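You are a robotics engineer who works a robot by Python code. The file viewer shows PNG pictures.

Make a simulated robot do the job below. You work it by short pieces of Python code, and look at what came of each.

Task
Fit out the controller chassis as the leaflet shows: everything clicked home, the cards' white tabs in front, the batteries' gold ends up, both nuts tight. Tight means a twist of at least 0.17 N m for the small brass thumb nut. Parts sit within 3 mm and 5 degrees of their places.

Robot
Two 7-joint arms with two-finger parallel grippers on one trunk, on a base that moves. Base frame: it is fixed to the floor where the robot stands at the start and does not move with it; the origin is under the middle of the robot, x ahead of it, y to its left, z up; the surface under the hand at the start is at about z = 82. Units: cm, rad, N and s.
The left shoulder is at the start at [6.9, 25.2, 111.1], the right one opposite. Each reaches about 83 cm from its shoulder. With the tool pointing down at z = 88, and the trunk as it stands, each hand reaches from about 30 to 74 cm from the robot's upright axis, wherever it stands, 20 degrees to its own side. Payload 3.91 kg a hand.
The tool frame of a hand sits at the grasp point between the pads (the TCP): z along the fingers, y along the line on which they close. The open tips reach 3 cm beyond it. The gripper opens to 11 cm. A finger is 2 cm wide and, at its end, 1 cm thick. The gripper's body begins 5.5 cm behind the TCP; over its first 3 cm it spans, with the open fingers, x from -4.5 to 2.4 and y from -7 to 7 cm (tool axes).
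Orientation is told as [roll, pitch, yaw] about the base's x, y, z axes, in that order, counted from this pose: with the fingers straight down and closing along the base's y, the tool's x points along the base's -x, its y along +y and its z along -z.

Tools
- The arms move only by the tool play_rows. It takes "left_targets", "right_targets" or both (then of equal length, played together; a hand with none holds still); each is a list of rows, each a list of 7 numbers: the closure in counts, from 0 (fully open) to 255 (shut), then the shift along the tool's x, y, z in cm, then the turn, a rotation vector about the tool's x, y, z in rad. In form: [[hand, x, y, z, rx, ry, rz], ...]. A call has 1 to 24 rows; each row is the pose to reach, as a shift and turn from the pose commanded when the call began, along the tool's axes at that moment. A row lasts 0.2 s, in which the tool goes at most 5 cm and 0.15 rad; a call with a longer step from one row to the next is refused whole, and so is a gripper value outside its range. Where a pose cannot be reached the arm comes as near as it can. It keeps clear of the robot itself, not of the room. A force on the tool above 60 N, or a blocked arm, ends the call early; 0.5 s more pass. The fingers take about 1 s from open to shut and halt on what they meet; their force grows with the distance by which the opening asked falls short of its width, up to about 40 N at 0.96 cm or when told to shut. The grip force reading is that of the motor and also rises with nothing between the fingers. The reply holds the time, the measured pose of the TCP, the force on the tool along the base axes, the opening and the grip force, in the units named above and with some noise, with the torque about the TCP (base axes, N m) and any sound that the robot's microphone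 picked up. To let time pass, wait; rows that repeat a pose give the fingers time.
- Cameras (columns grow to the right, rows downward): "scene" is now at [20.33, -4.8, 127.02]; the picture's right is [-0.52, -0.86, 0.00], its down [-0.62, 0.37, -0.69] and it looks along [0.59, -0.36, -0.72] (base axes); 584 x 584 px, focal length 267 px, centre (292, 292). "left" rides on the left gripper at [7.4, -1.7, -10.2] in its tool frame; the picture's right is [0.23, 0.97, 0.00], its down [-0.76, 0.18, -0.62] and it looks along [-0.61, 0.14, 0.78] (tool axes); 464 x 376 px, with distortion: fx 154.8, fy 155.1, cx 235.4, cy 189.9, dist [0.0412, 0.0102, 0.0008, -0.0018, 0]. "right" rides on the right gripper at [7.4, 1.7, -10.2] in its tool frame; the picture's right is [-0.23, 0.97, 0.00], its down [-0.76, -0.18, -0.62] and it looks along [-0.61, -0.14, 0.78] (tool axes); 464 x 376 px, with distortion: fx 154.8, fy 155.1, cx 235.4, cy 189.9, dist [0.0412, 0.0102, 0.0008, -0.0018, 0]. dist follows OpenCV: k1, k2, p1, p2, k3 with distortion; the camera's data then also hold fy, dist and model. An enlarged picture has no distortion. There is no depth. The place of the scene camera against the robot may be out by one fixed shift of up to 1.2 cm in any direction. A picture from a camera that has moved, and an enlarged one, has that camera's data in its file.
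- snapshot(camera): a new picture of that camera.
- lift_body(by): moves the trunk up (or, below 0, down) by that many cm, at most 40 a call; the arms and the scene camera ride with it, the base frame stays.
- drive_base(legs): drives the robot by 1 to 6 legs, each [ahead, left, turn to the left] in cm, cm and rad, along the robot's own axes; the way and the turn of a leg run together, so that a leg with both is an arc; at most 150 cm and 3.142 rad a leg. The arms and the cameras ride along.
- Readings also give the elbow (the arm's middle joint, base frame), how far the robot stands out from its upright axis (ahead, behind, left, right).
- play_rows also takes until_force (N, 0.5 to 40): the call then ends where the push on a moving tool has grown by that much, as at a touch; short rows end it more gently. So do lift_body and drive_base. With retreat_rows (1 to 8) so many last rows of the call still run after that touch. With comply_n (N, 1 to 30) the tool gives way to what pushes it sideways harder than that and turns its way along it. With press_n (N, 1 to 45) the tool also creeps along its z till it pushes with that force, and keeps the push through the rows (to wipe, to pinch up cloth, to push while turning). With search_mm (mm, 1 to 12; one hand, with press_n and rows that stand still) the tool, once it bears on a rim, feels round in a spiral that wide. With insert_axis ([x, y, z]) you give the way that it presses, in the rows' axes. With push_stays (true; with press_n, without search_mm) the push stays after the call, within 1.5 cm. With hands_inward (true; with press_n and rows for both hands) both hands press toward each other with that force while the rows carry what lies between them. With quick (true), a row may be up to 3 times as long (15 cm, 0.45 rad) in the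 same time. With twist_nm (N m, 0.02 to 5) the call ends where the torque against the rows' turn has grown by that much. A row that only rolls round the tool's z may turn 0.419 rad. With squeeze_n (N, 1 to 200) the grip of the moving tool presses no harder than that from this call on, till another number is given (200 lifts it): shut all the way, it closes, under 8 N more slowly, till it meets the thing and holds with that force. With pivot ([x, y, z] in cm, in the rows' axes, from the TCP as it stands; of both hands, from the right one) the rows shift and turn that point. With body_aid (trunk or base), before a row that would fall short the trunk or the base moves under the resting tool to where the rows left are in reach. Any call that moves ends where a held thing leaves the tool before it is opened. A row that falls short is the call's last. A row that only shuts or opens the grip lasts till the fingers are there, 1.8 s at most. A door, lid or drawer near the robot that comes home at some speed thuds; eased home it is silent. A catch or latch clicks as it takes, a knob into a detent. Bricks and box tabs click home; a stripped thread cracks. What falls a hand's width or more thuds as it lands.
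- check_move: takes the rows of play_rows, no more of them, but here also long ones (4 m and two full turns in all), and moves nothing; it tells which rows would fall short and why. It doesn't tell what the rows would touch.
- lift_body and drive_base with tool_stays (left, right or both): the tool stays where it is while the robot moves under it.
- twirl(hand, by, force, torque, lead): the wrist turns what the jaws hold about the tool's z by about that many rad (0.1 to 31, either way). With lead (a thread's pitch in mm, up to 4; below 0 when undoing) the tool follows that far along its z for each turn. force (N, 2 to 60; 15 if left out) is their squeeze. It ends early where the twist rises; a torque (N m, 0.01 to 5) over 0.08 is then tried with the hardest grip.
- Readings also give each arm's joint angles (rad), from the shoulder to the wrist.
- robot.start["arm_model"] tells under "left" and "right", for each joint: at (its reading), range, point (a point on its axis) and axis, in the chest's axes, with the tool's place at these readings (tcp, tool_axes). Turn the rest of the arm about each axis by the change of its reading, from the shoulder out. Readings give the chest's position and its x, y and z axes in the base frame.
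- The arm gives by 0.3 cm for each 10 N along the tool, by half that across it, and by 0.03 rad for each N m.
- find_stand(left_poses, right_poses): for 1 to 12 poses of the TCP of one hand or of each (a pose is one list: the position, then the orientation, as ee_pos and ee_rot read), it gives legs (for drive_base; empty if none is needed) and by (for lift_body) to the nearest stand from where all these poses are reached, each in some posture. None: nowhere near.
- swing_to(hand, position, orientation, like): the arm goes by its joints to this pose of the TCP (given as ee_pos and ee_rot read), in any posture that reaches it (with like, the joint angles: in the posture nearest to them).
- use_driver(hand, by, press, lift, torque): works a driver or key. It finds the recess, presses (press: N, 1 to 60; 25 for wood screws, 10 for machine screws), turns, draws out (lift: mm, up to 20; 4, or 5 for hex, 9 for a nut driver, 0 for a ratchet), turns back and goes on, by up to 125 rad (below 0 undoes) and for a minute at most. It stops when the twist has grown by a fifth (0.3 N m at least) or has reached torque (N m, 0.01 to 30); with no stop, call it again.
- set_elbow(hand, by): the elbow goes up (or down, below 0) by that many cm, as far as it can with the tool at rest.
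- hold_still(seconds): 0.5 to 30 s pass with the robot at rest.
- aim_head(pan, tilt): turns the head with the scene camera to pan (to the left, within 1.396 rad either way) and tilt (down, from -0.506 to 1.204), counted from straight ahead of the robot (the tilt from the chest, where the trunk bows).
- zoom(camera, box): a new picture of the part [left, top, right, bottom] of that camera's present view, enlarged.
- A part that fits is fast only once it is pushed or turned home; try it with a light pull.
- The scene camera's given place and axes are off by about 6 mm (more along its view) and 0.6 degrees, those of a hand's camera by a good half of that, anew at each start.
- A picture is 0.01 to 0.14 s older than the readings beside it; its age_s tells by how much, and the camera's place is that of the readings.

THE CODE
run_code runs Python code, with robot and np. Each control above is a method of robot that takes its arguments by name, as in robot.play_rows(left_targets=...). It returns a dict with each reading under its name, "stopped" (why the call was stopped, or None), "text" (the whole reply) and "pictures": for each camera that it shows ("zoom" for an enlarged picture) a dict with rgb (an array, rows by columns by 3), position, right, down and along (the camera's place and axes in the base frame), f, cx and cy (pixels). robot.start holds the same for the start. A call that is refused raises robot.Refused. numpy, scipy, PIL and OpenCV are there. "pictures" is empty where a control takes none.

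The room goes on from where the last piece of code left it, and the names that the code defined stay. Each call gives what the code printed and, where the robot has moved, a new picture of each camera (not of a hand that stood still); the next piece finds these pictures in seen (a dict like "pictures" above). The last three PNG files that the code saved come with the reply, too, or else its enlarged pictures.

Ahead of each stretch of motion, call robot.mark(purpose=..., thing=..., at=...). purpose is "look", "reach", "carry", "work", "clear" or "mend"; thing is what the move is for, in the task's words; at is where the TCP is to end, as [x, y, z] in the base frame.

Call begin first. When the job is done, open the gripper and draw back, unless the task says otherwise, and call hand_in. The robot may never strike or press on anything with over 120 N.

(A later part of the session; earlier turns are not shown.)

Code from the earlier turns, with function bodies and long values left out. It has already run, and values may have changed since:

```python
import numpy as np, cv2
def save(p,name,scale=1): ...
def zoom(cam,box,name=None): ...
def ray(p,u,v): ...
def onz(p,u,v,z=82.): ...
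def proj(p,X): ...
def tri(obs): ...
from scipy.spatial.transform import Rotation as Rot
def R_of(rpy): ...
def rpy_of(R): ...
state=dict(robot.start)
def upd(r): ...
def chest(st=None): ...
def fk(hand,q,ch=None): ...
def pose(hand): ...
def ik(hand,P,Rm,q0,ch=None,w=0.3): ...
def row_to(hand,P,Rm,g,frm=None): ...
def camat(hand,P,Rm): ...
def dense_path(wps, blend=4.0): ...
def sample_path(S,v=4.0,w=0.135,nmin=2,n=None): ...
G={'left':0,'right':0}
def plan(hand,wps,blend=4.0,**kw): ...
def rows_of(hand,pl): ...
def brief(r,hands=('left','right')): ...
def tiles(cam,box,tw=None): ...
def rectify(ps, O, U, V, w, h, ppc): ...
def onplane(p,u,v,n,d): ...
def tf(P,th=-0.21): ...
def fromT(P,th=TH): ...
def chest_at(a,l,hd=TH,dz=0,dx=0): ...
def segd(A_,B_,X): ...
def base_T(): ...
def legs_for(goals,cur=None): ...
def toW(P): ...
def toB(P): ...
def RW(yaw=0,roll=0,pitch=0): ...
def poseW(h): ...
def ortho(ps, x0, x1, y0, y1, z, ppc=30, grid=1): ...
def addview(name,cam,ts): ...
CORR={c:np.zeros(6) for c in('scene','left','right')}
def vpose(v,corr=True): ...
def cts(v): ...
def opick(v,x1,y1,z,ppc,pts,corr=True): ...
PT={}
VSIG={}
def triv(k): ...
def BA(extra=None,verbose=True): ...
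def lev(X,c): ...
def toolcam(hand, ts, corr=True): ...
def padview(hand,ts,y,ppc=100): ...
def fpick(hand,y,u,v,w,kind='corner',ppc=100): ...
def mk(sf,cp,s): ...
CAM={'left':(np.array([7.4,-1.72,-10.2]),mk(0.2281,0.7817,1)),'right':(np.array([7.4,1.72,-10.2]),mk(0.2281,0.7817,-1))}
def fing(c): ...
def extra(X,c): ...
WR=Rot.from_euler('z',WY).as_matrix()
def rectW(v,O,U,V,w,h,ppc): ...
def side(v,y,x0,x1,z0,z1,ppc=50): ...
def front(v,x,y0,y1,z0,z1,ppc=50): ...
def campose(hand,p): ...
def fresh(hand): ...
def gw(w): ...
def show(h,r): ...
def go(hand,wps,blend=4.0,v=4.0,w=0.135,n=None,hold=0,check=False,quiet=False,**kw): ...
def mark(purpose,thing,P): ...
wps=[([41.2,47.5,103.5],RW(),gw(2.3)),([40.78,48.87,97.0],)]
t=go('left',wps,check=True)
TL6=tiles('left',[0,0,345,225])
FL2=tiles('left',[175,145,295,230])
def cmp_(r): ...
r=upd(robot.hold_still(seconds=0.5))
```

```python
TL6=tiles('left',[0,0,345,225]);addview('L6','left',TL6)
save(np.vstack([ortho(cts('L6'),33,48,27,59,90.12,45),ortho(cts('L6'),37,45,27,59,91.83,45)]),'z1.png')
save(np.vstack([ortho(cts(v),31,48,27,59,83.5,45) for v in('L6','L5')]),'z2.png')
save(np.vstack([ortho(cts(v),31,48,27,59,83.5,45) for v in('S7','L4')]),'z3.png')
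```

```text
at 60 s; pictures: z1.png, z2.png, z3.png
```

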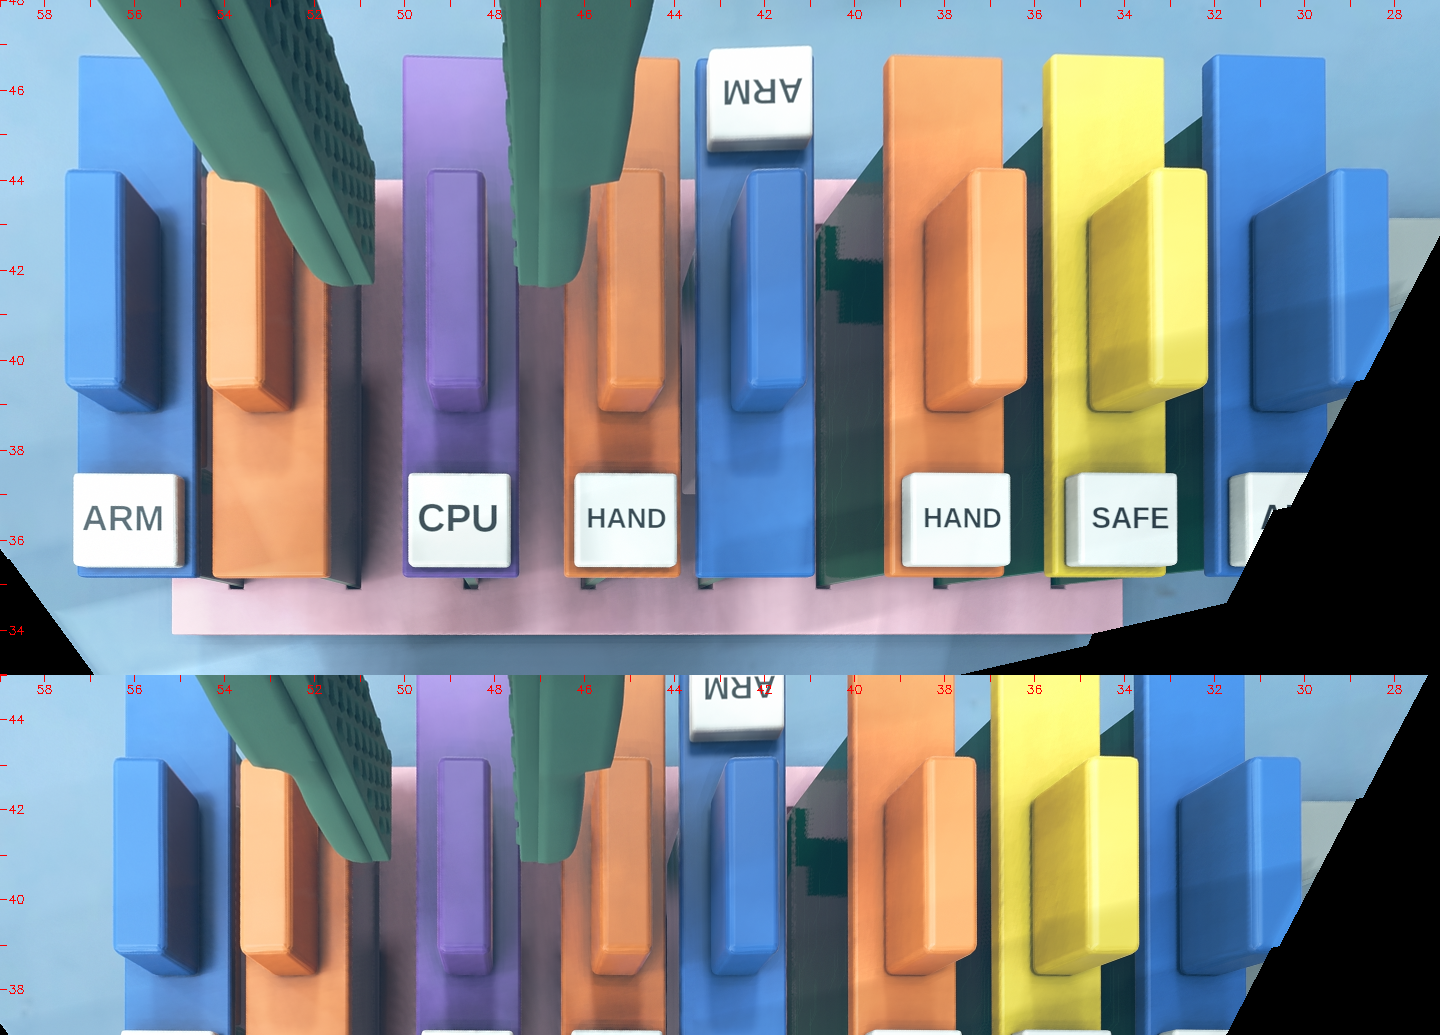

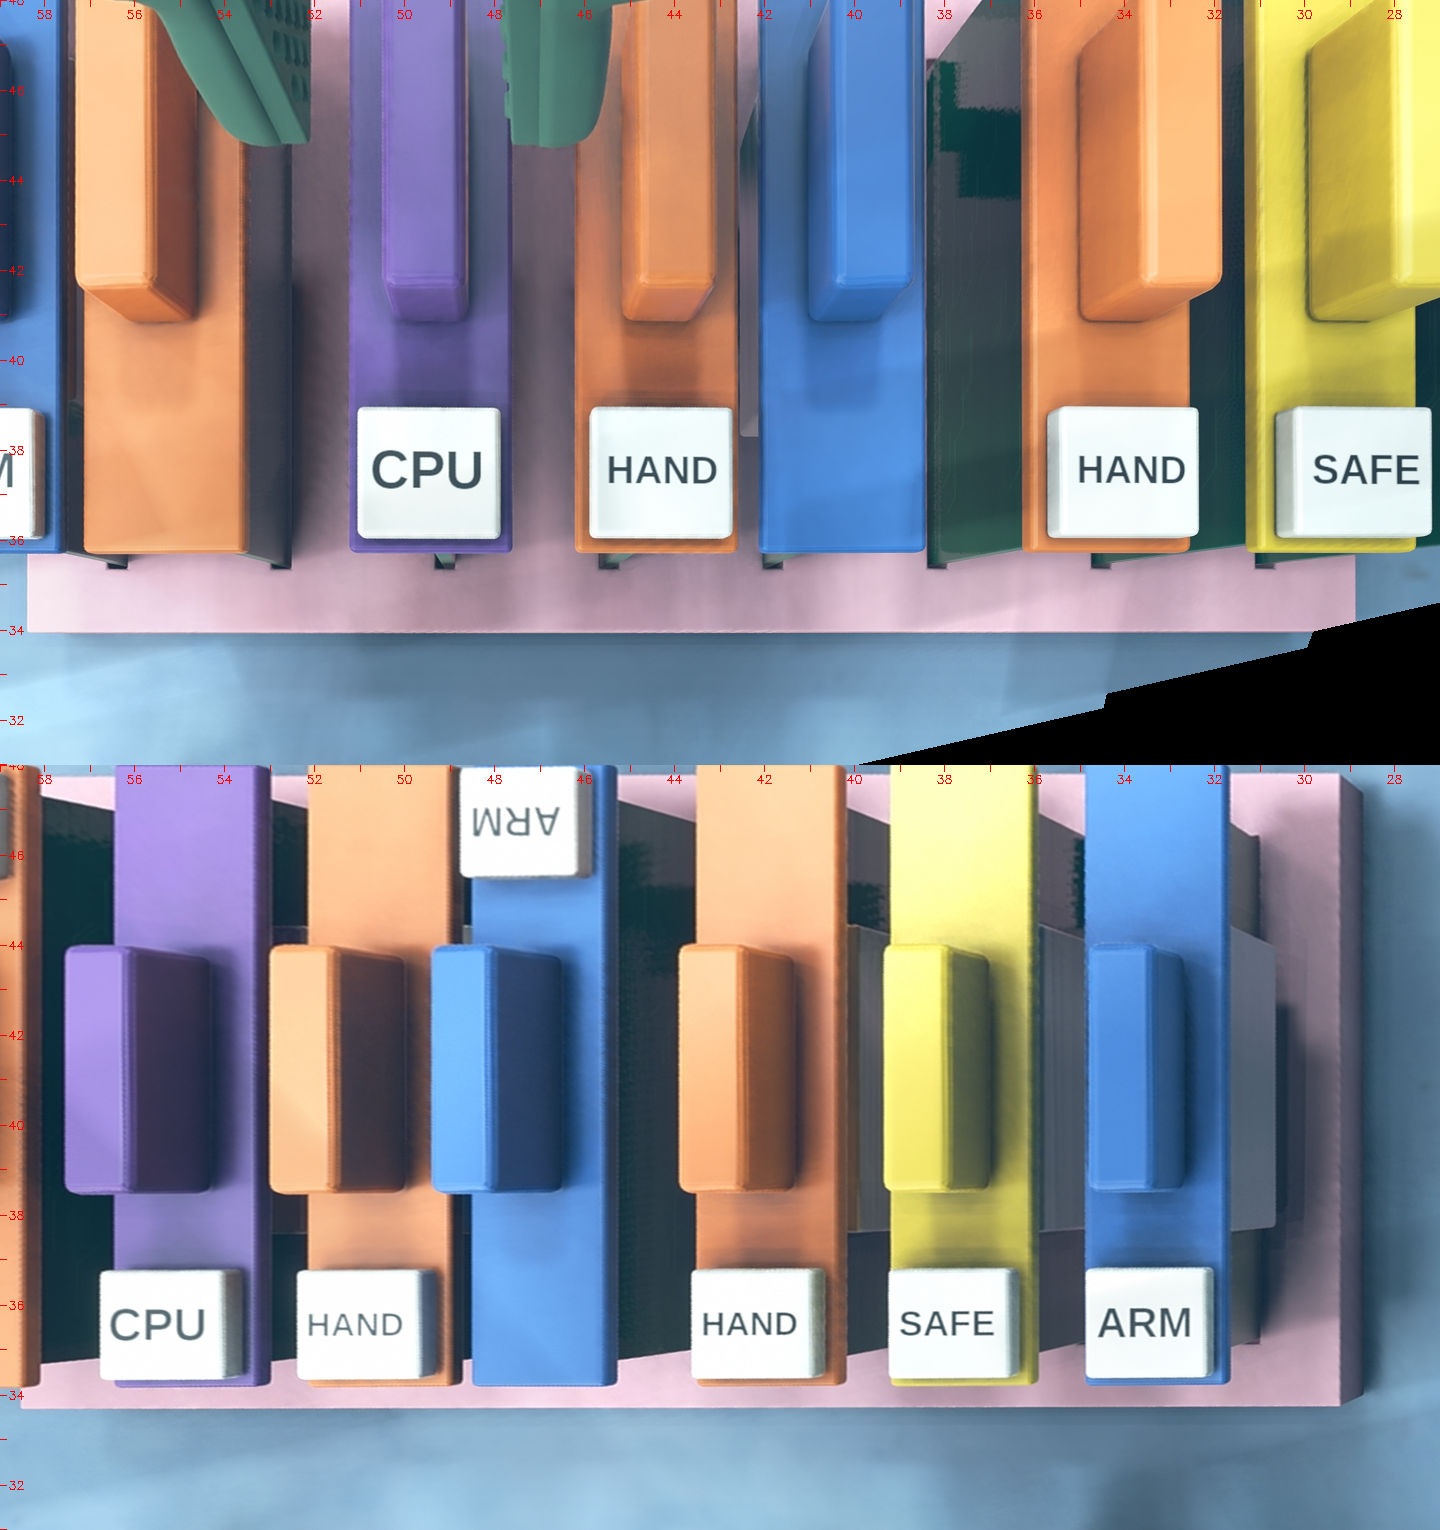

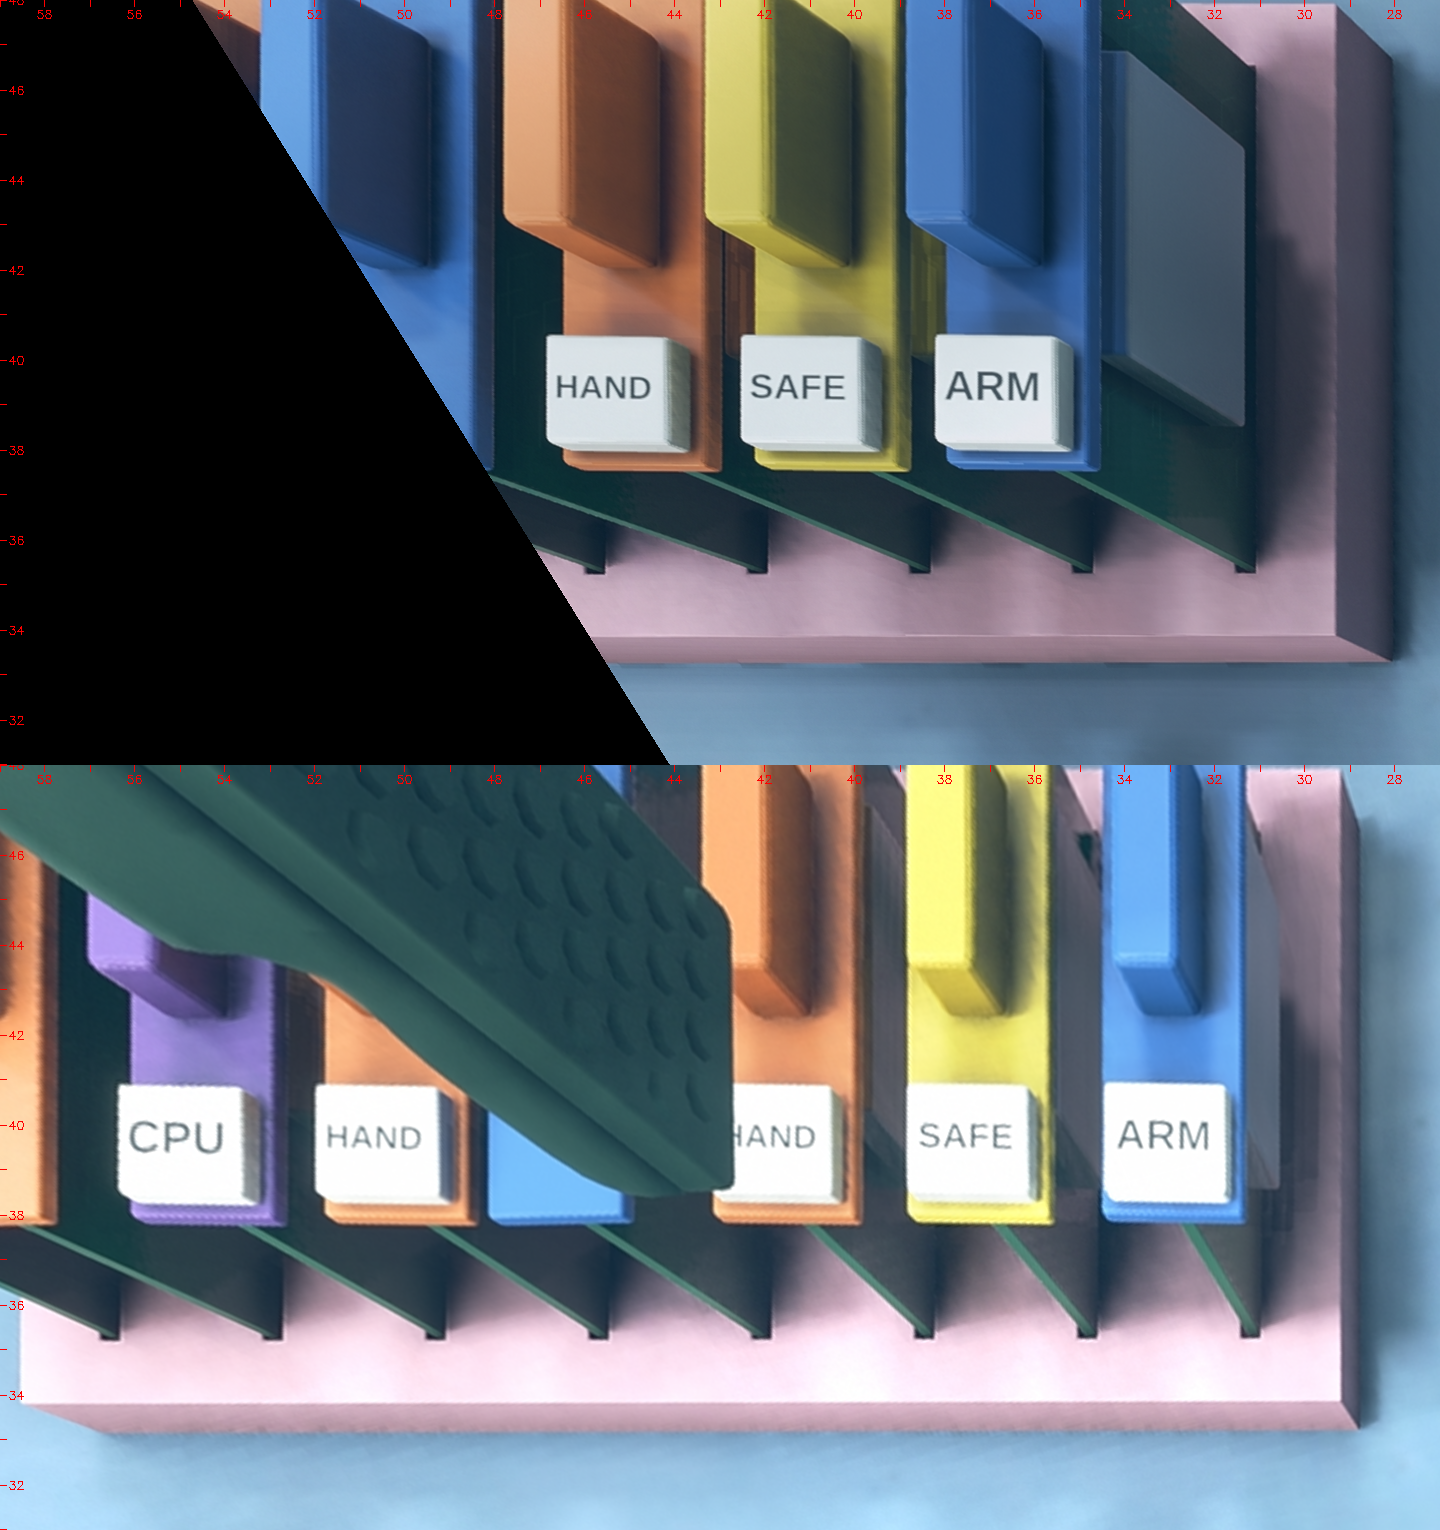

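```python
a=(48,59,83.5,45)
opick('L6',*a,dict(kFL=(27,632),kFR=(1355,631),s8=(117,569),s7=(281,569),s6=(445,569),s5=(609,569),s4=(773,569),s3=(937,569),s2=(1101,569),s1=(1265,569)))
opick('L5',*a,dict(kFL=(21,643),kFR=(1340,640),kBR=(1340,8)))
opick('S7',*a,dict(kFR=(1336,634),kBR=(1336,4),s5=(595,574),s4=(757,574),s3=(920,573),s2=(1082,573),s1=(1245,573)))
opick('L4',*a,dict(kFL=(21,638),kFR=(1340,636),kBR=(1340,3),s8=(110,575),s7=(272,574),s6=(435,574),s5=(598,574),s4=(761,573),s3=(924,573),s2=(1087,572),s1=(1250,572)))
opick('L6',48,59,90.12,45,dict(c8=(79,56),c6=(403,56),t8=(73,474),t6=(408,473),t5=(575,473)))
opick('L6',45,59,91.83,45,dict(k8=(113,83),k7=(240,83),k6=(437,83)))
for v in ('L4','L5','L6','R4','R5'): VSIG[v]=[.08]*3+[.002]*3
BA(extra);print(np.array(fing(CORR))*0.04)
np.set_printoptions(precision=2)
for k in PT: print(k,PT[k],end='; ')
np.set_printoptions(precision=3)
```

```text
rms 0.3466874609894097
scene [-0.615 -0.052 -0.461] [ 0.218  0.298 -0.125] sd [0.096 0.091 0.079] [0.109 0.089 0.084]
left [0.122 0.066 0.626] [ 0.03  -0.026  0.059] sd [0.042 0.046 0.072] [0.137 0.105 0.095]
right [0.227 0.074 0.928] [0.188 0.077 0.093] sd [0.057 0.052 0.071] [0.164 0.162 0.112]
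  L4 [-0.012  0.043  0.053] [ 0.031 -0.038  0.022]
  L5 [-0.072  0.053 -0.052] [-0.038 -0.022  0.033]
  L6 [ 0.035 -0.048 -0.033] [-0.009  0.025 -0.059]
  R4 [-0.018 -0.01  -0.014] [-0.019 -0.052  0.002]
  R5 [ 0.044 -0.054  0.039] [0.078 0.067 0.012]
  S6 [ 0.008  0.004 -0.025] [ 0.024  0.    -0.002]
  S7 [-0.01  -0.004  0.024] [-0.021  0.004  0.001]
pt sd [0.09  0.079 0.102]
[-0.026  0.009 -0.013  0.013  0.002  0.007  0.004 -0.009 -0.003  0.003 -0.006  0.004]
pFL [30.4  22.24 82.54]; pBL [47.28 22.23 82.54]; tabB [40.02 24.44 82.18]; tabF [37.67 24.45 82.11]; wB [44.78 17.88 88.04]; wF [32.97 17.89 88.03]; gB [43.91 17.87 82.65]; wFb [32.97 17.86 82.69]; r1 [43.12 16.48 83.39]; r4 [43.12  5.7  83.39]; r8 [43.1  -8.67 83.39]; nBL [ 46.19 -17.69  83.65]; nBR [ 46.22 -37.01  83.65]; nFR [ 31.49 -37.03  83.65]; nFL [ 31.5  -17.69  83.64]; h1 [ 44.69 -19.22  83.65]; h2 [ 44.69 -23.99  83.65]; h3 [ 44.71 -28.78  83.65]; h4 [ 44.7  -33.59  83.66]; f1 [ 38.9  -21.61  83.66]; f2 [ 38.93 -26.42  83.65]; f3 [ 38.92 -31.19  83.65]; b1 [ 33.68 -24.96  83.65]; b2 [ 33.68 -29.77  83.65]; pFR [ 30.43 -37.61  82.54]; pBR [ 47.28 -37.56  82.54]; c1 [46.64 32.03 90.18]; c2 [46.67 35.66 90.17]; c3 [46.68 39.28 90.15]; c5 [46.67 46.47 90.15]; c6 [46.66 50.05 90.15]; c8 [46.65 57.23 90.17]; t1 [37.3  31.89 90.62]; t2 [37.3  35.47 90.63]; t3 [37.29 39.06 90.65]; t5 [37.29 46.27 90.64]; t6 [37.28 49.86 90.67]; t8 [37.28 57.04 90.68]; k1 [43.05 31.27 91.9 ]; k2 [43.06 34.88 91.88]; k3 [43.06 38.51 91.86]; k4 [43.04 42.84 91.88]; k5 [43.07 45.69 91.87]; k6 [43.07 49.3  91.86]; k7 [43.08 53.68 91.84]; k8 [43.06 56.47 91.88]; kFL [33.9  58.29 83.74]; kFR [33.9  29.14 83.76]; s8 [35.29 56.31 83.76]; s7 [35.28 52.7  83.8 ]; s6 [35.28 49.11 83.79]; s5 [35.28 45.51 83.77]; s4 [35.28 41.91 83.78]; s3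 [35.28 38.32 83.78]; s2 [35.28 34.72 83.79]; s1 [35.27 31.12 83.78]; kBR [47.87 29.11 83.75];
at 60 s; pictures: none, as the robot has not moved
```

```python
fresh('left')
mark('reach','purple CPU card',[40.98,49.05,93.4])
r=go('left',[([40.98,48.83,95.6],RW()),([40.98,48.85,93.4],)],v=1.5,until_force=8)
if not r['stopped']:
    fresh('left');print(poseW('left'))
    r=go('left',[([40.98,49.05,93.4],RW(),255)],n=3,hold=2)
    fresh('left');print(poseW('left'))
    save(zoom('left',[185,90,300,210]),'z1.png',2)
```

```text
t 61.8 left W [41.17 48.96 93.72] rpy [-0.007  0.     0.005] F [0.176 0.138 0.2  ] M [-0.     0.051  0.01 ] w 2.31 gf 0.1 | stopped: None
(array([41.069, 49.005, 93.548]), array([-0.006,  0.   ,  0.003]))
t 62.8 left W [41.18 48.93 93.72] rpy [ 0.003 -0.001  0.001] F [ 0.118 -0.078  4.7  ] M [0.049 0.061 0.01 ] w 1.13 gf 40.0 | stopped: None
(array([41.033, 49.101, 93.53 ]), array([0.001, 0.   , 0.002]))
at 63 s; pictures: scene, left, z1.png
```

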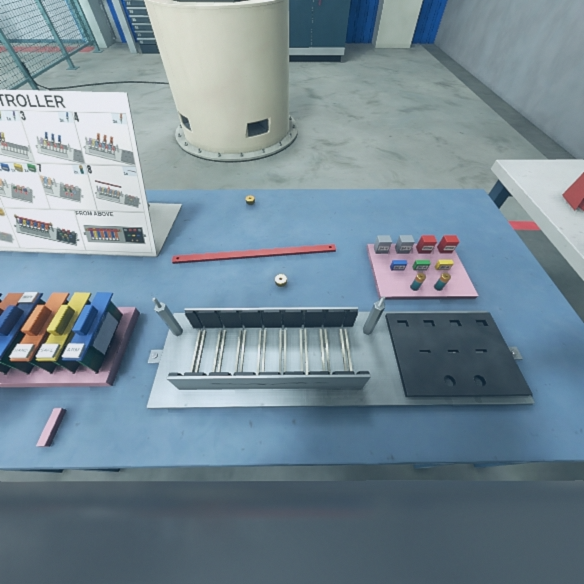

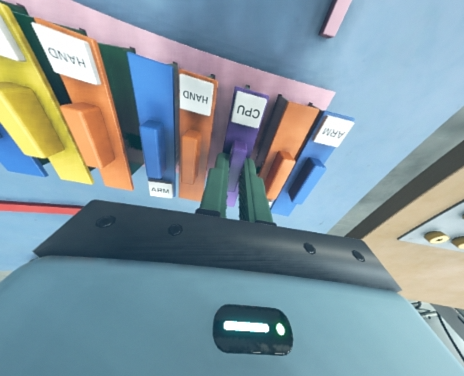

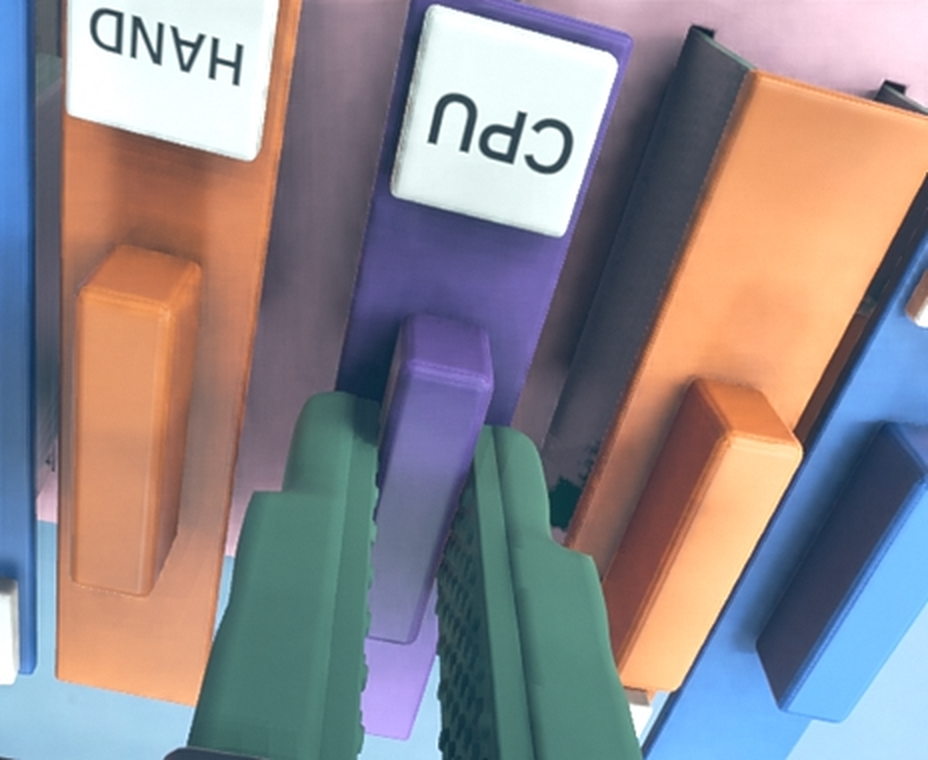

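```python
TL7=tiles('left',[100,60,345,225]);addview('L7','left',TL7);g7=pose('left')
SX=38.88;SY=[15.94-3.595*i for i in range(8)]
P0=poseW('left')[0]
wps=[([P0[0],P0[1],105.6],RW(),255),([SX+0.1,SY[0],105.6],),([SX+0.1,SY[0],100.5],)]
t=go('left',wps,blend=1.5,v=3.2,check=True)
if t.startswith('every'):
    mark('carry','purple CPU card',wps[-1][0]);r=go('left',wps,blend=1.5,v=3.2,hold=2)
    fresh('left');print(poseW('left'),r['left_joint angles'])
    save(zoom('left',[190,50,306,144]),'z1.png',2)
    save(zoom('scene',[150,270,290,410]),'z2.png',1.5)
```

```text
17 every row is in reach
t 66.7 left W [ 38.81  15.73 100.24] rpy [ 0.001 -0.001  0.001] F [-0.176 -0.138 -1.9  ] M [0. 0. 0.] w 1.12 gf 40.1 | stopped: None
(array([ 38.925,  15.84 , 100.267]), array([ 0.001, -0.001,  0.002])) [2.327, 0.771, -1.573, 2.211, 1.819, -1.6, 1.457]
at 67 s; pictures: scene, left, z1.png, z2.png
```

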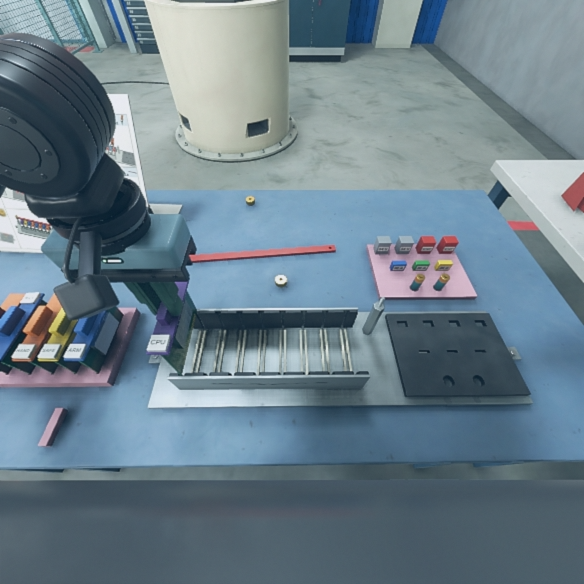

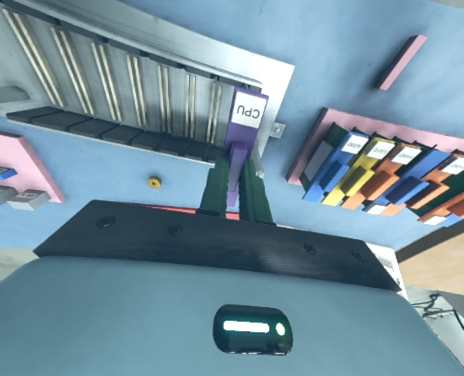

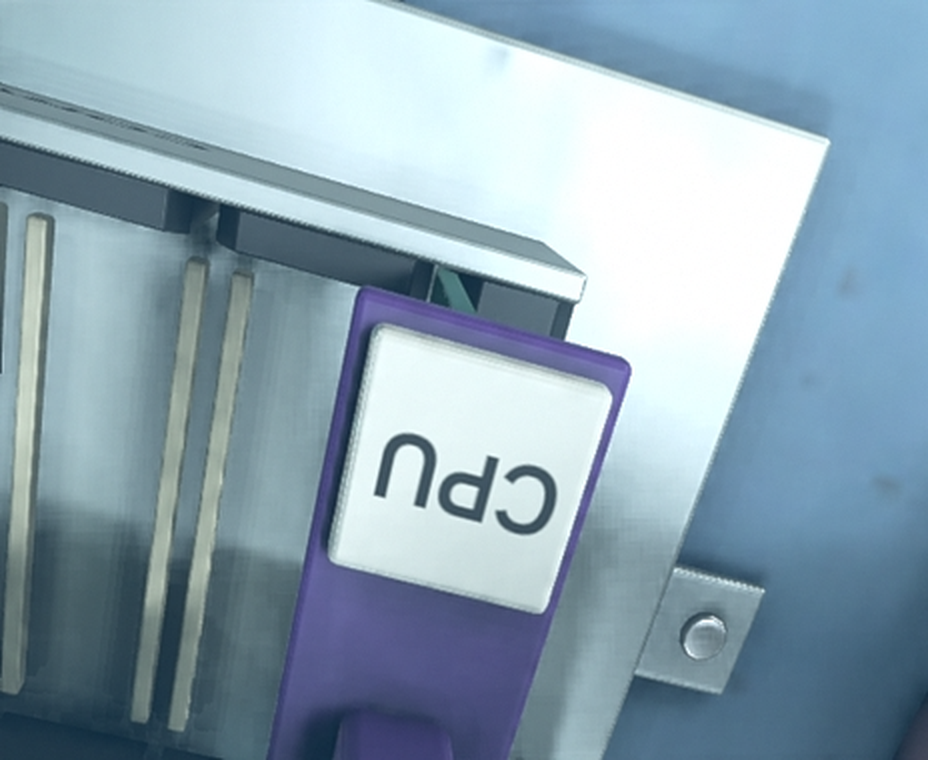

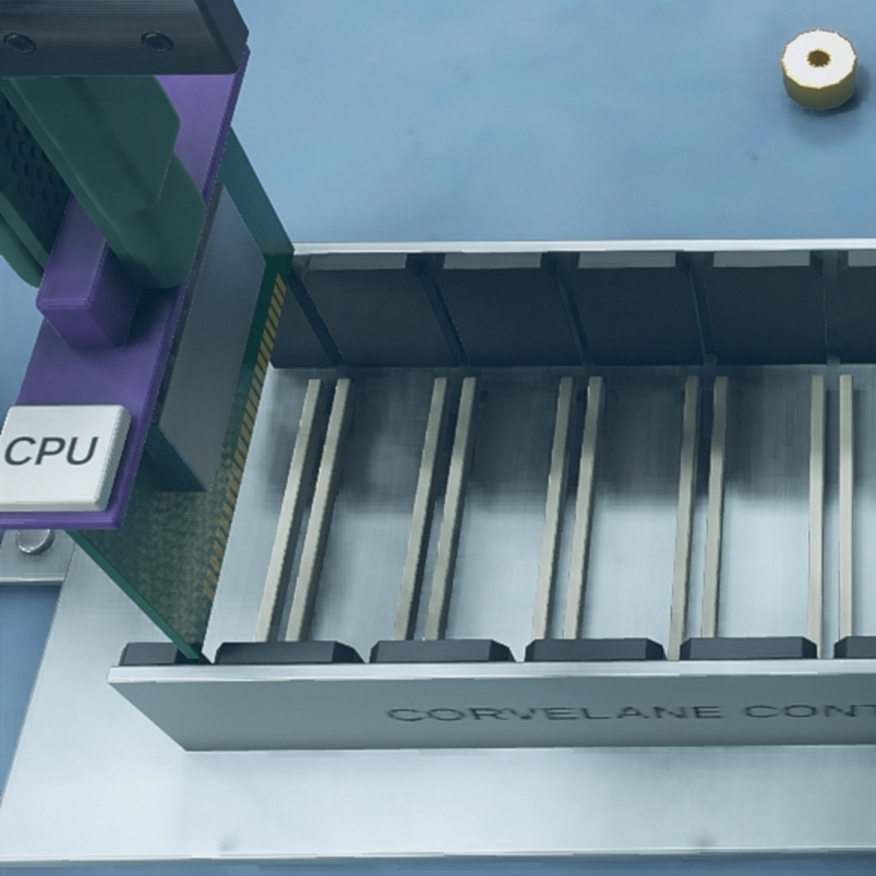

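```python
addview('L8','left',tiles('left',[100,50,306,180]));addview('S8','scene',tiles('scene',[150,290,240,400]))
def cross(im,x1,y1,ppc,pts,col=(255,0,0)):
    for x,y in pts:
        u=int(round((y1-y)*ppc-.5));v=int(round((x1-x)*ppc-.5));cv2.drawMarker(im,(u,v),col,cv2.MARKER_CROSS,14,1)
    return im
ims=[]
for v in('L8','S8'):
    ims.append(np.vstack([cross(ortho(cts(v),42.5,46,11,19,88.03,90),46,19,90,[(44.45,SY[0]),(44.45,SY[1])]),cross(ortho(cts(v),32,36,11,19,88.03,90),36,19,90,[(33.32,SY[0]),(33.32,SY[1])])]))
save(np.hstack(ims),'z1.png')
print(toW(vpose('L8')[0]),toW(vpose('S8')[0]))
```

```text
[ 31.924  14.316 110.013] [ 20.489   0.41  126.285]
at 67 s; pictures: z1.png
```

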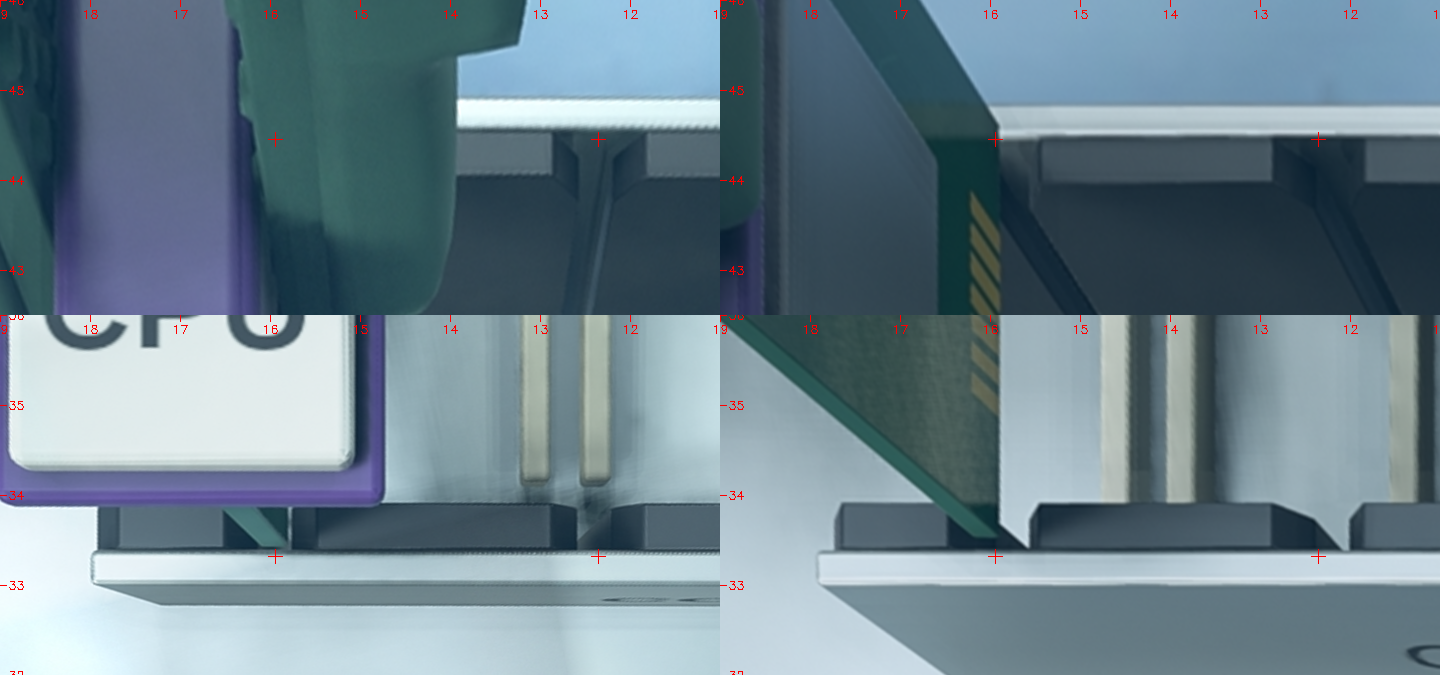

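```python
fresh('left');P0=poseW('left')[0]
x,y=P0[0]+0.07,P0[1]+0.1
mark('carry','purple CPU card',[x,y,94.5])
r=go('left',[([x,y,P0[2]-0.15],RW()),([x,y,94.6],)],v=0.6,blend=0.1,until_force=7)
fresh('left');print(poseW('left'))
```

```text
t 69.0 left W [39.07 15.91 97.26] rpy [-0.001  0.003  0.002] F [-1.101  0.385 -4.8  ] M [-0.045  0.021 -0.03 ] w 1.12 gf 40.1 | stopped: stopped in row 8 (left hand): the force on the tool changed by as much as was asked; the commanded pose now lies on the row's line, as far along as the tool got
  | stopped in row 8 (left hand): the force on the tool changed by as much as was asked; the commanded pose now lies on the row's line, as far along as the tool got
(array([39.115, 15.902, 97.093]), array([-0.001,  0.002,  0.002]))
at 69 s; pictures: scene, left
```

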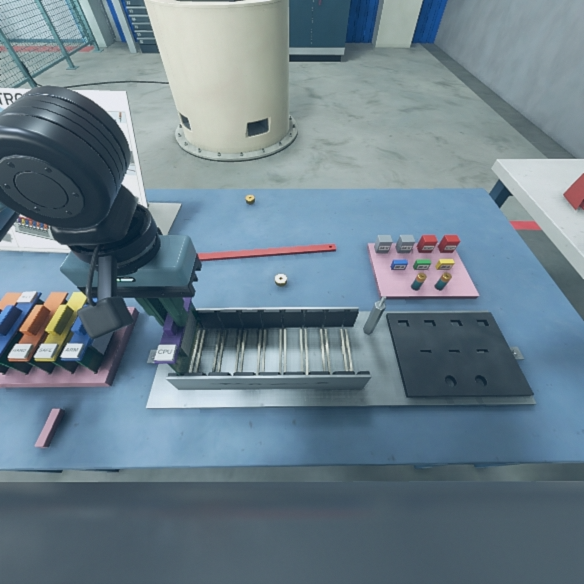

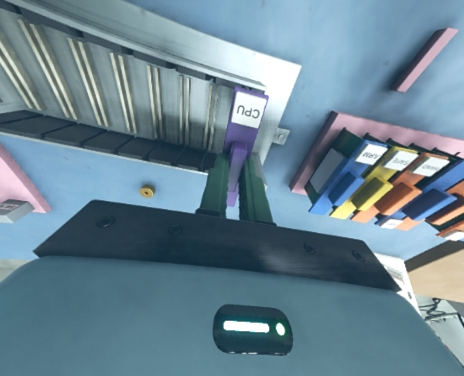

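```python
P0=poseW('left')[0]
mark('work','purple CPU card',[P0[0]-0.04,P0[1],94.4])
r=go('left',[([P0[0]-0.04,P0[1],93.6],RW())],v=0.5,until_force=30)
fresh('left');print(poseW('left'))
```

```text
t 71.2 left W [39.07 15.89 94.55] rpy [-0.003 -0.002  0.002] F [-1.307 -1.087 11.4  ] M [-0.146  0.113 -0.02 ] w 1.12 gf 39.5 | stopped: None
  | heard: snap
(array([38.926, 15.94 , 94.385]), array([-0.002, -0.003,  0.   ]))
at 71 s; pictures: scene, left
```

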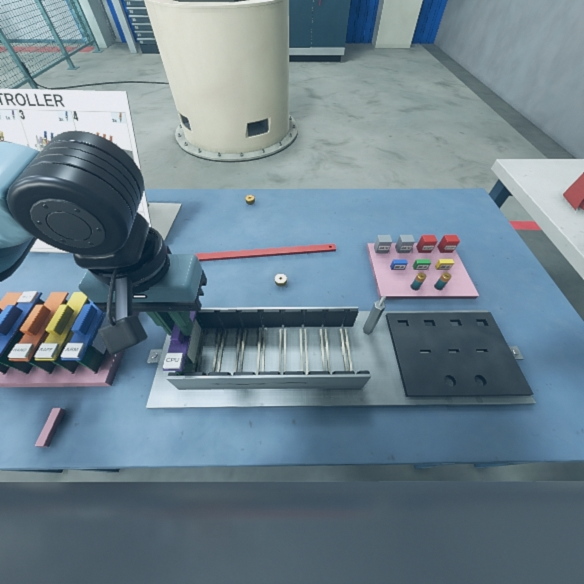

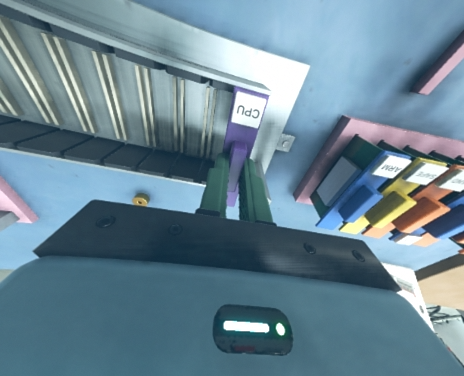

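```python
def rel(hand,steps,g=None,quiet=False,**kw):
    # steps: list of cumulative W shifts (and optional grip) from the commanded pose
    p0,r0=pose(hand);rows=[]
    for s in steps:
        gg=int(s[3]) if len(s)>3 else (G[hand] if g is None else g)
        rows.append([gg]+[float(x) for x in r0.T@(WR@np.array(s[:3],float))]+[0.,0.,0.])
    r=upd(robot.play_rows(**{hand+'_targets':rows},**kw));G[hand]=rows[-1][0]
    if not quiet: show(hand,r)
    return r
mark('work','purple CPU card',[38.93,15.94,94.5])
r=rel('left',[[0,0,0.5],[0,0,0.9],[0,0,1.15],[0,0,1.15],[0,0,1.15]]);print(r.get('left_mean force'))
fresh('left');print(poseW('left'))
save(zoom('scene',[140,300,240,400]),'z2.png',1.5)
```

```text
t 72.3 left W [39.02 15.89 94.7 ] rpy [-0.002  0.002  0.001] F [ -1.203  -2.086 -12.9  ] M [-0.157  0.019  0.02 ] w 1.12 gf 40.0 | stopped: None
[0.05, 1.36, -13.57]
(array([38.926, 15.982, 94.611]), array([-0.002,  0.001, -0.001]))
at 72 s; pictures: scene, z2.png
```

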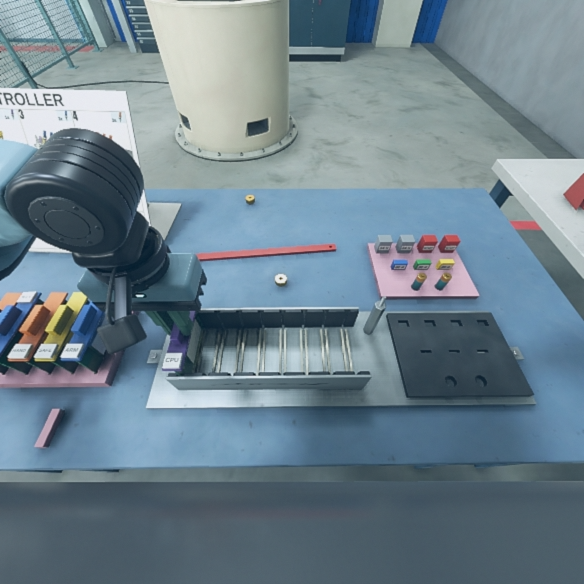

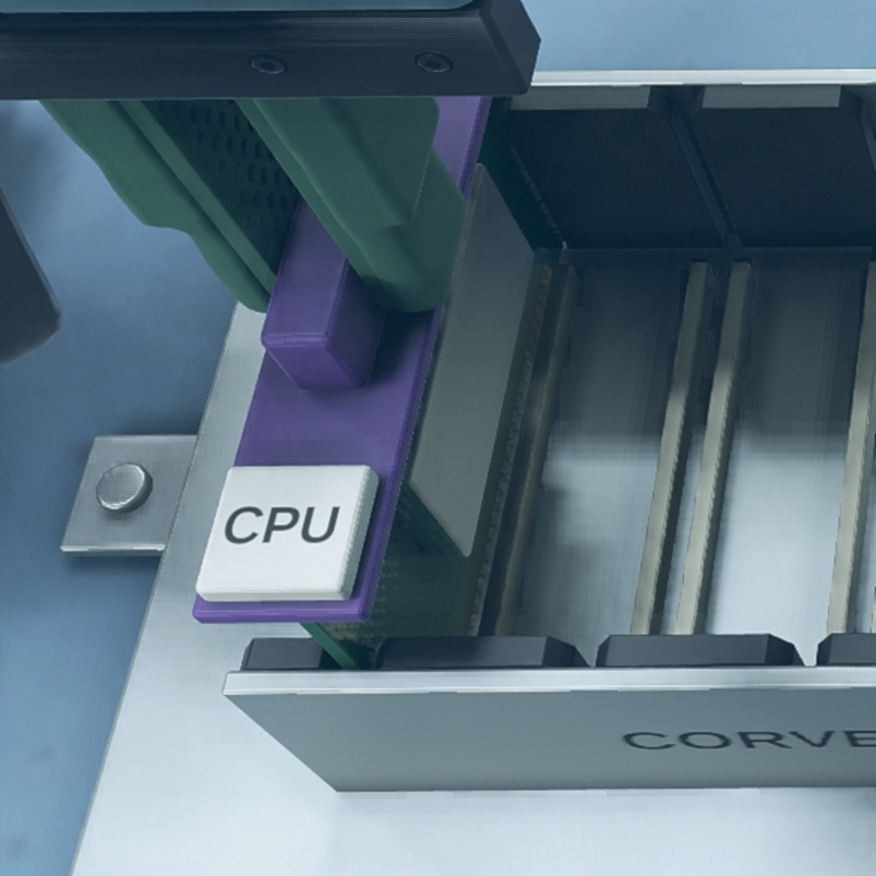

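```python
def go(hand,wps,blend=4.0,v=4.0,w=0.135,n=None,hold=0,check=False,quiet=False,off=(0,0,0),pre=None,post=None,**kw):
    # off: commanded minus measured pose (W); pre: grip values for rows at the start pose; post: grip values at the end pose
    fresh(hand);p0,r0=pose(hand);frm=(p0+WR@np.array(off,float),r0)
    W_=[(toB(x[0]),None if len(x)<2 else x[1],None if len(x)<3 else x[2]) for x in wps]
    g0=G[hand]
    if pre: G[hand]=pre[-1]
    pl=plan(hand,W_,blend=blend,v=v,w=w,n=n);G[hand]=g0
    pl=[(p0,r0,g) for g in (pre or [])]+pl+[pl[-1]]*hold+[(pl[-1][0],pl[-1][1],g) for g in (post or [])]
    rows=[[float(x) if i else int(x) for i,x in enumerate(row_to(hand,P,Rm,round(g),frm))] for P,Rm,g in pl]
    assert len(rows)<=24,len(rows)
    if check:
        t=robot.check_move(**{hand+'_targets':rows})['text'];print(len(rows),t);return t
    r=upd(robot.play_rows(**{hand+'_targets':rows},**kw));G[hand]=rows[-1][0]
    if not quiet: show(hand,r)
    fresh(hand)
    if not quiet: print('   cam-pose',*poseW(hand))
    return r
RY={i:31.12+3.6*(i-1) for i in range(1,9)};HY={i:PT['k%d'%i][1]-0.6 for i in range(1,9)};print(HY)
def to_card(i,name,op=2.3,off=(0,0,0),Rm=None,dy=None):
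    P0=poseW('left')[0];y=HY[i]+(0.25*(RY[i]-HY[i]) if dy is None else dy)
    mark('clear','card in its slot',[P0[0],P0[1],98])
    wps=[([P0[0],P0[1],99.2],None,gw(op)),([40.9,y,99.2],Rm if Rm is not None else RW()),([40.9,y,95.9],)]
    mark('reach',name,[40.9,y,93.4])
    return go('left',wps,blend=2.5,v=3.6,pre=[gw(op)],off=off),y
def grip_card(i,y,Rm=None):
    Rm=RW() if Rm is None else Rm
    r=go('left',[([40.9,y,95.5],Rm),([40.9,y,93.45],)],v=1.2,blend=0.2,until_force=7)
    if r['stopped']: return r
    P0=poseW('left')[0]
    return rel('left',[[0,(RY[i]-P0[1])*0.5,0,230],[0,RY[i]-P0[1],0,255],[0,RY[i]-P0[1],0,255],[0,RY[i]-P0[1],0,255]])
r,y=to_card(2,'yellow SAFE card',off=(0,0,0.5))
save(zoom('left',[185,90,300,210]),'z1.png',2)
```

```text
{1: np.float64(30.669102563187153), 2: np.float64(34.28381480810701), 3: np.float64(37.90733916766853), 4: np.float64(42.236213091907224), 5: np.float64(45.09442061516629), 6: np.float64(48.702314535135855), 7: np.float64(53.080123851667615), 8: np.float64(55.8716499973027)}
t 74.8 left W [41.05 34.49 96.02] rpy [ 0.004  0.    -0.002] F [-0.155 -0.236  0.4  ] M [ 0.033 -0.014 -0.01 ] w 2.3 gf 0.0 | stopped: None
   cam-pose [41.083 34.436 95.822] [ 0.004  0.001 -0.003]
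at 75 s; pictures: scene, left, z1.png
```

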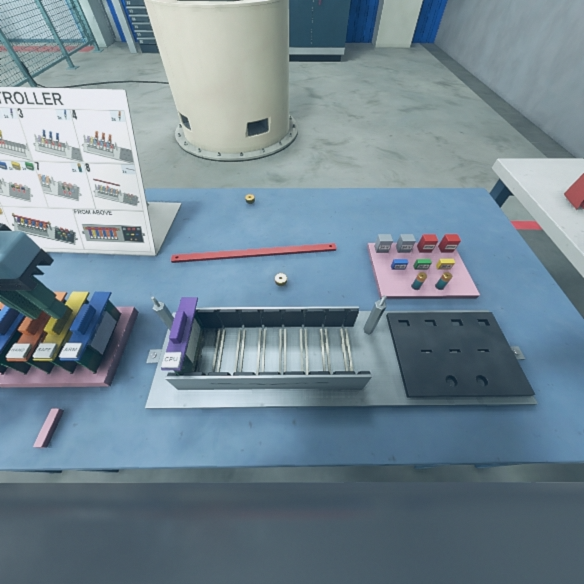

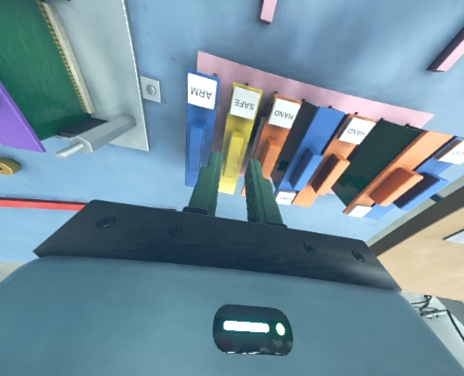

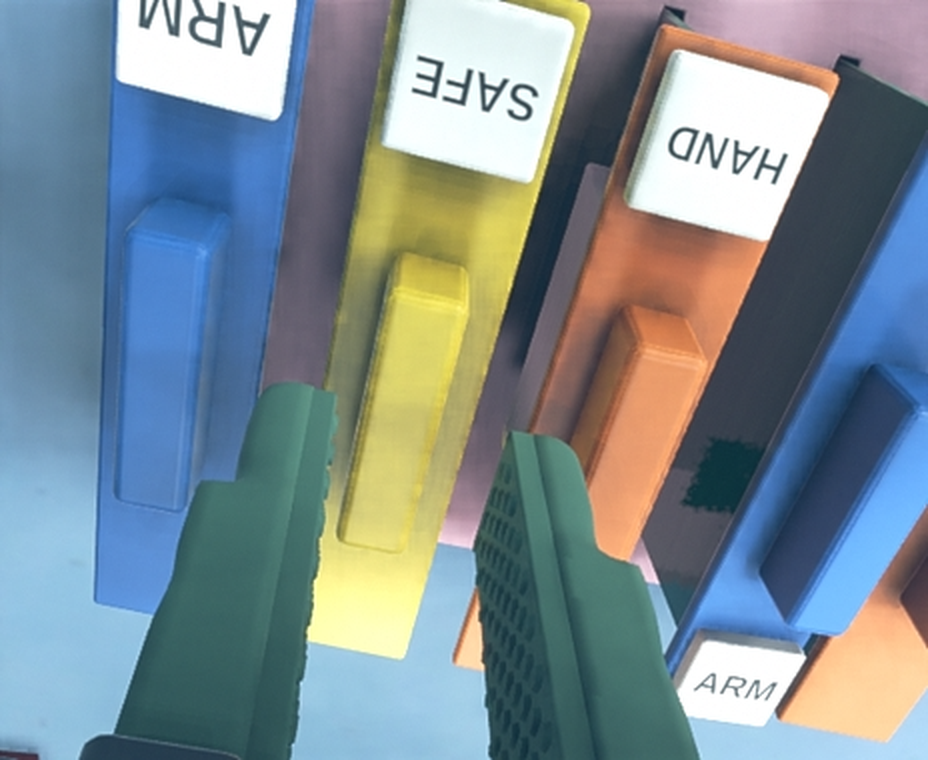

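```python
def carry_card(s,name,Rm=None,dx=0):
    fresh('left');P0=poseW('left')[0];x=SX+(P0[0]-40.9)*(1 if Rm is None else -1)+dx
    wps=[([P0[0],P0[1],106.0],None,255),([x,SY[s-1],106.0],RW() if Rm is None else Rm),([x,SY[s-1],100.6],)]
    mark('carry',name,wps[-1][0]);return go('left',wps,blend=1.5,v=3.4,hold=1)
def look_slot(s,fn='z1.png'):
    y=SY[s-1];addview('La','left',tiles('left',[150,55,300,175]))
    c=proj(cts('S8')[0]|dict(f=267.3,cx=292,cy=292),toB([SX,y,88]))[0]
    addview('Sa','scene',tiles('scene',[c[0]-40,c[1]-55,c[0]+40,c[1]+55]));ims=[]
    for v in('La','Sa'):
        ims.append(np.vstack([cross(ortho(cts(v),42.5,46,y-4.5,y+2.5,88.03,100),46,y+2.5,100,[(44.45,y),(44.45,y-3.6)]),cross(ortho(cts(v),32,35.5,y-4.5,y+2.5,88.03,100),35.5,y+2.5,100,[(33.32,y),(33.32,y-3.6)])]))
    save(np.hstack(ims),fn);print('cams',toW(vpose('La')[0]),toW(vpose('Sa')[0]))
r=grip_card(2,y)
if not r['stopped'] and 1.0<r['left_gripper_width']<1.3:
    r=carry_card(2,'yellow SAFE card');look_slot(2)
```

```text
t 76.1 left W [40.92 34.29 93.65] rpy [ 0.004  0.    -0.002] F [ 0.429  0.395 -0.2  ] M [ 0.014 -0.018  0.02 ] w 2.3 gf 0.1 | stopped: None
   cam-pose [40.907 34.5   93.443] [ 0.004  0.001 -0.003]
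t 77.0 left W [41.   34.6  93.56] rpy [-0.001  0.    -0.003] F [-0.297  0.449 -0.4  ] M [ 0.055 -0.019  0.04 ] w 1.11 gf 40.2 | stopped: None
t 80.2 left W [ 38.98  12.34 100.62] rpy [ 0.002 -0.003  0.006] F [ 0.746 -0.152 -1.1  ] M [-0.033 -0.037  0.04 ] w 1.11 gf 40.0 | stopped: None
   cam-pose [ 38.914  12.484 100.278] [ 0.001 -0.001  0.007]
cams [ 31.918  10.926 110.023] [ 20.703   0.413 125.615]
at 80 s; pictures: scene, left, z1.png
```

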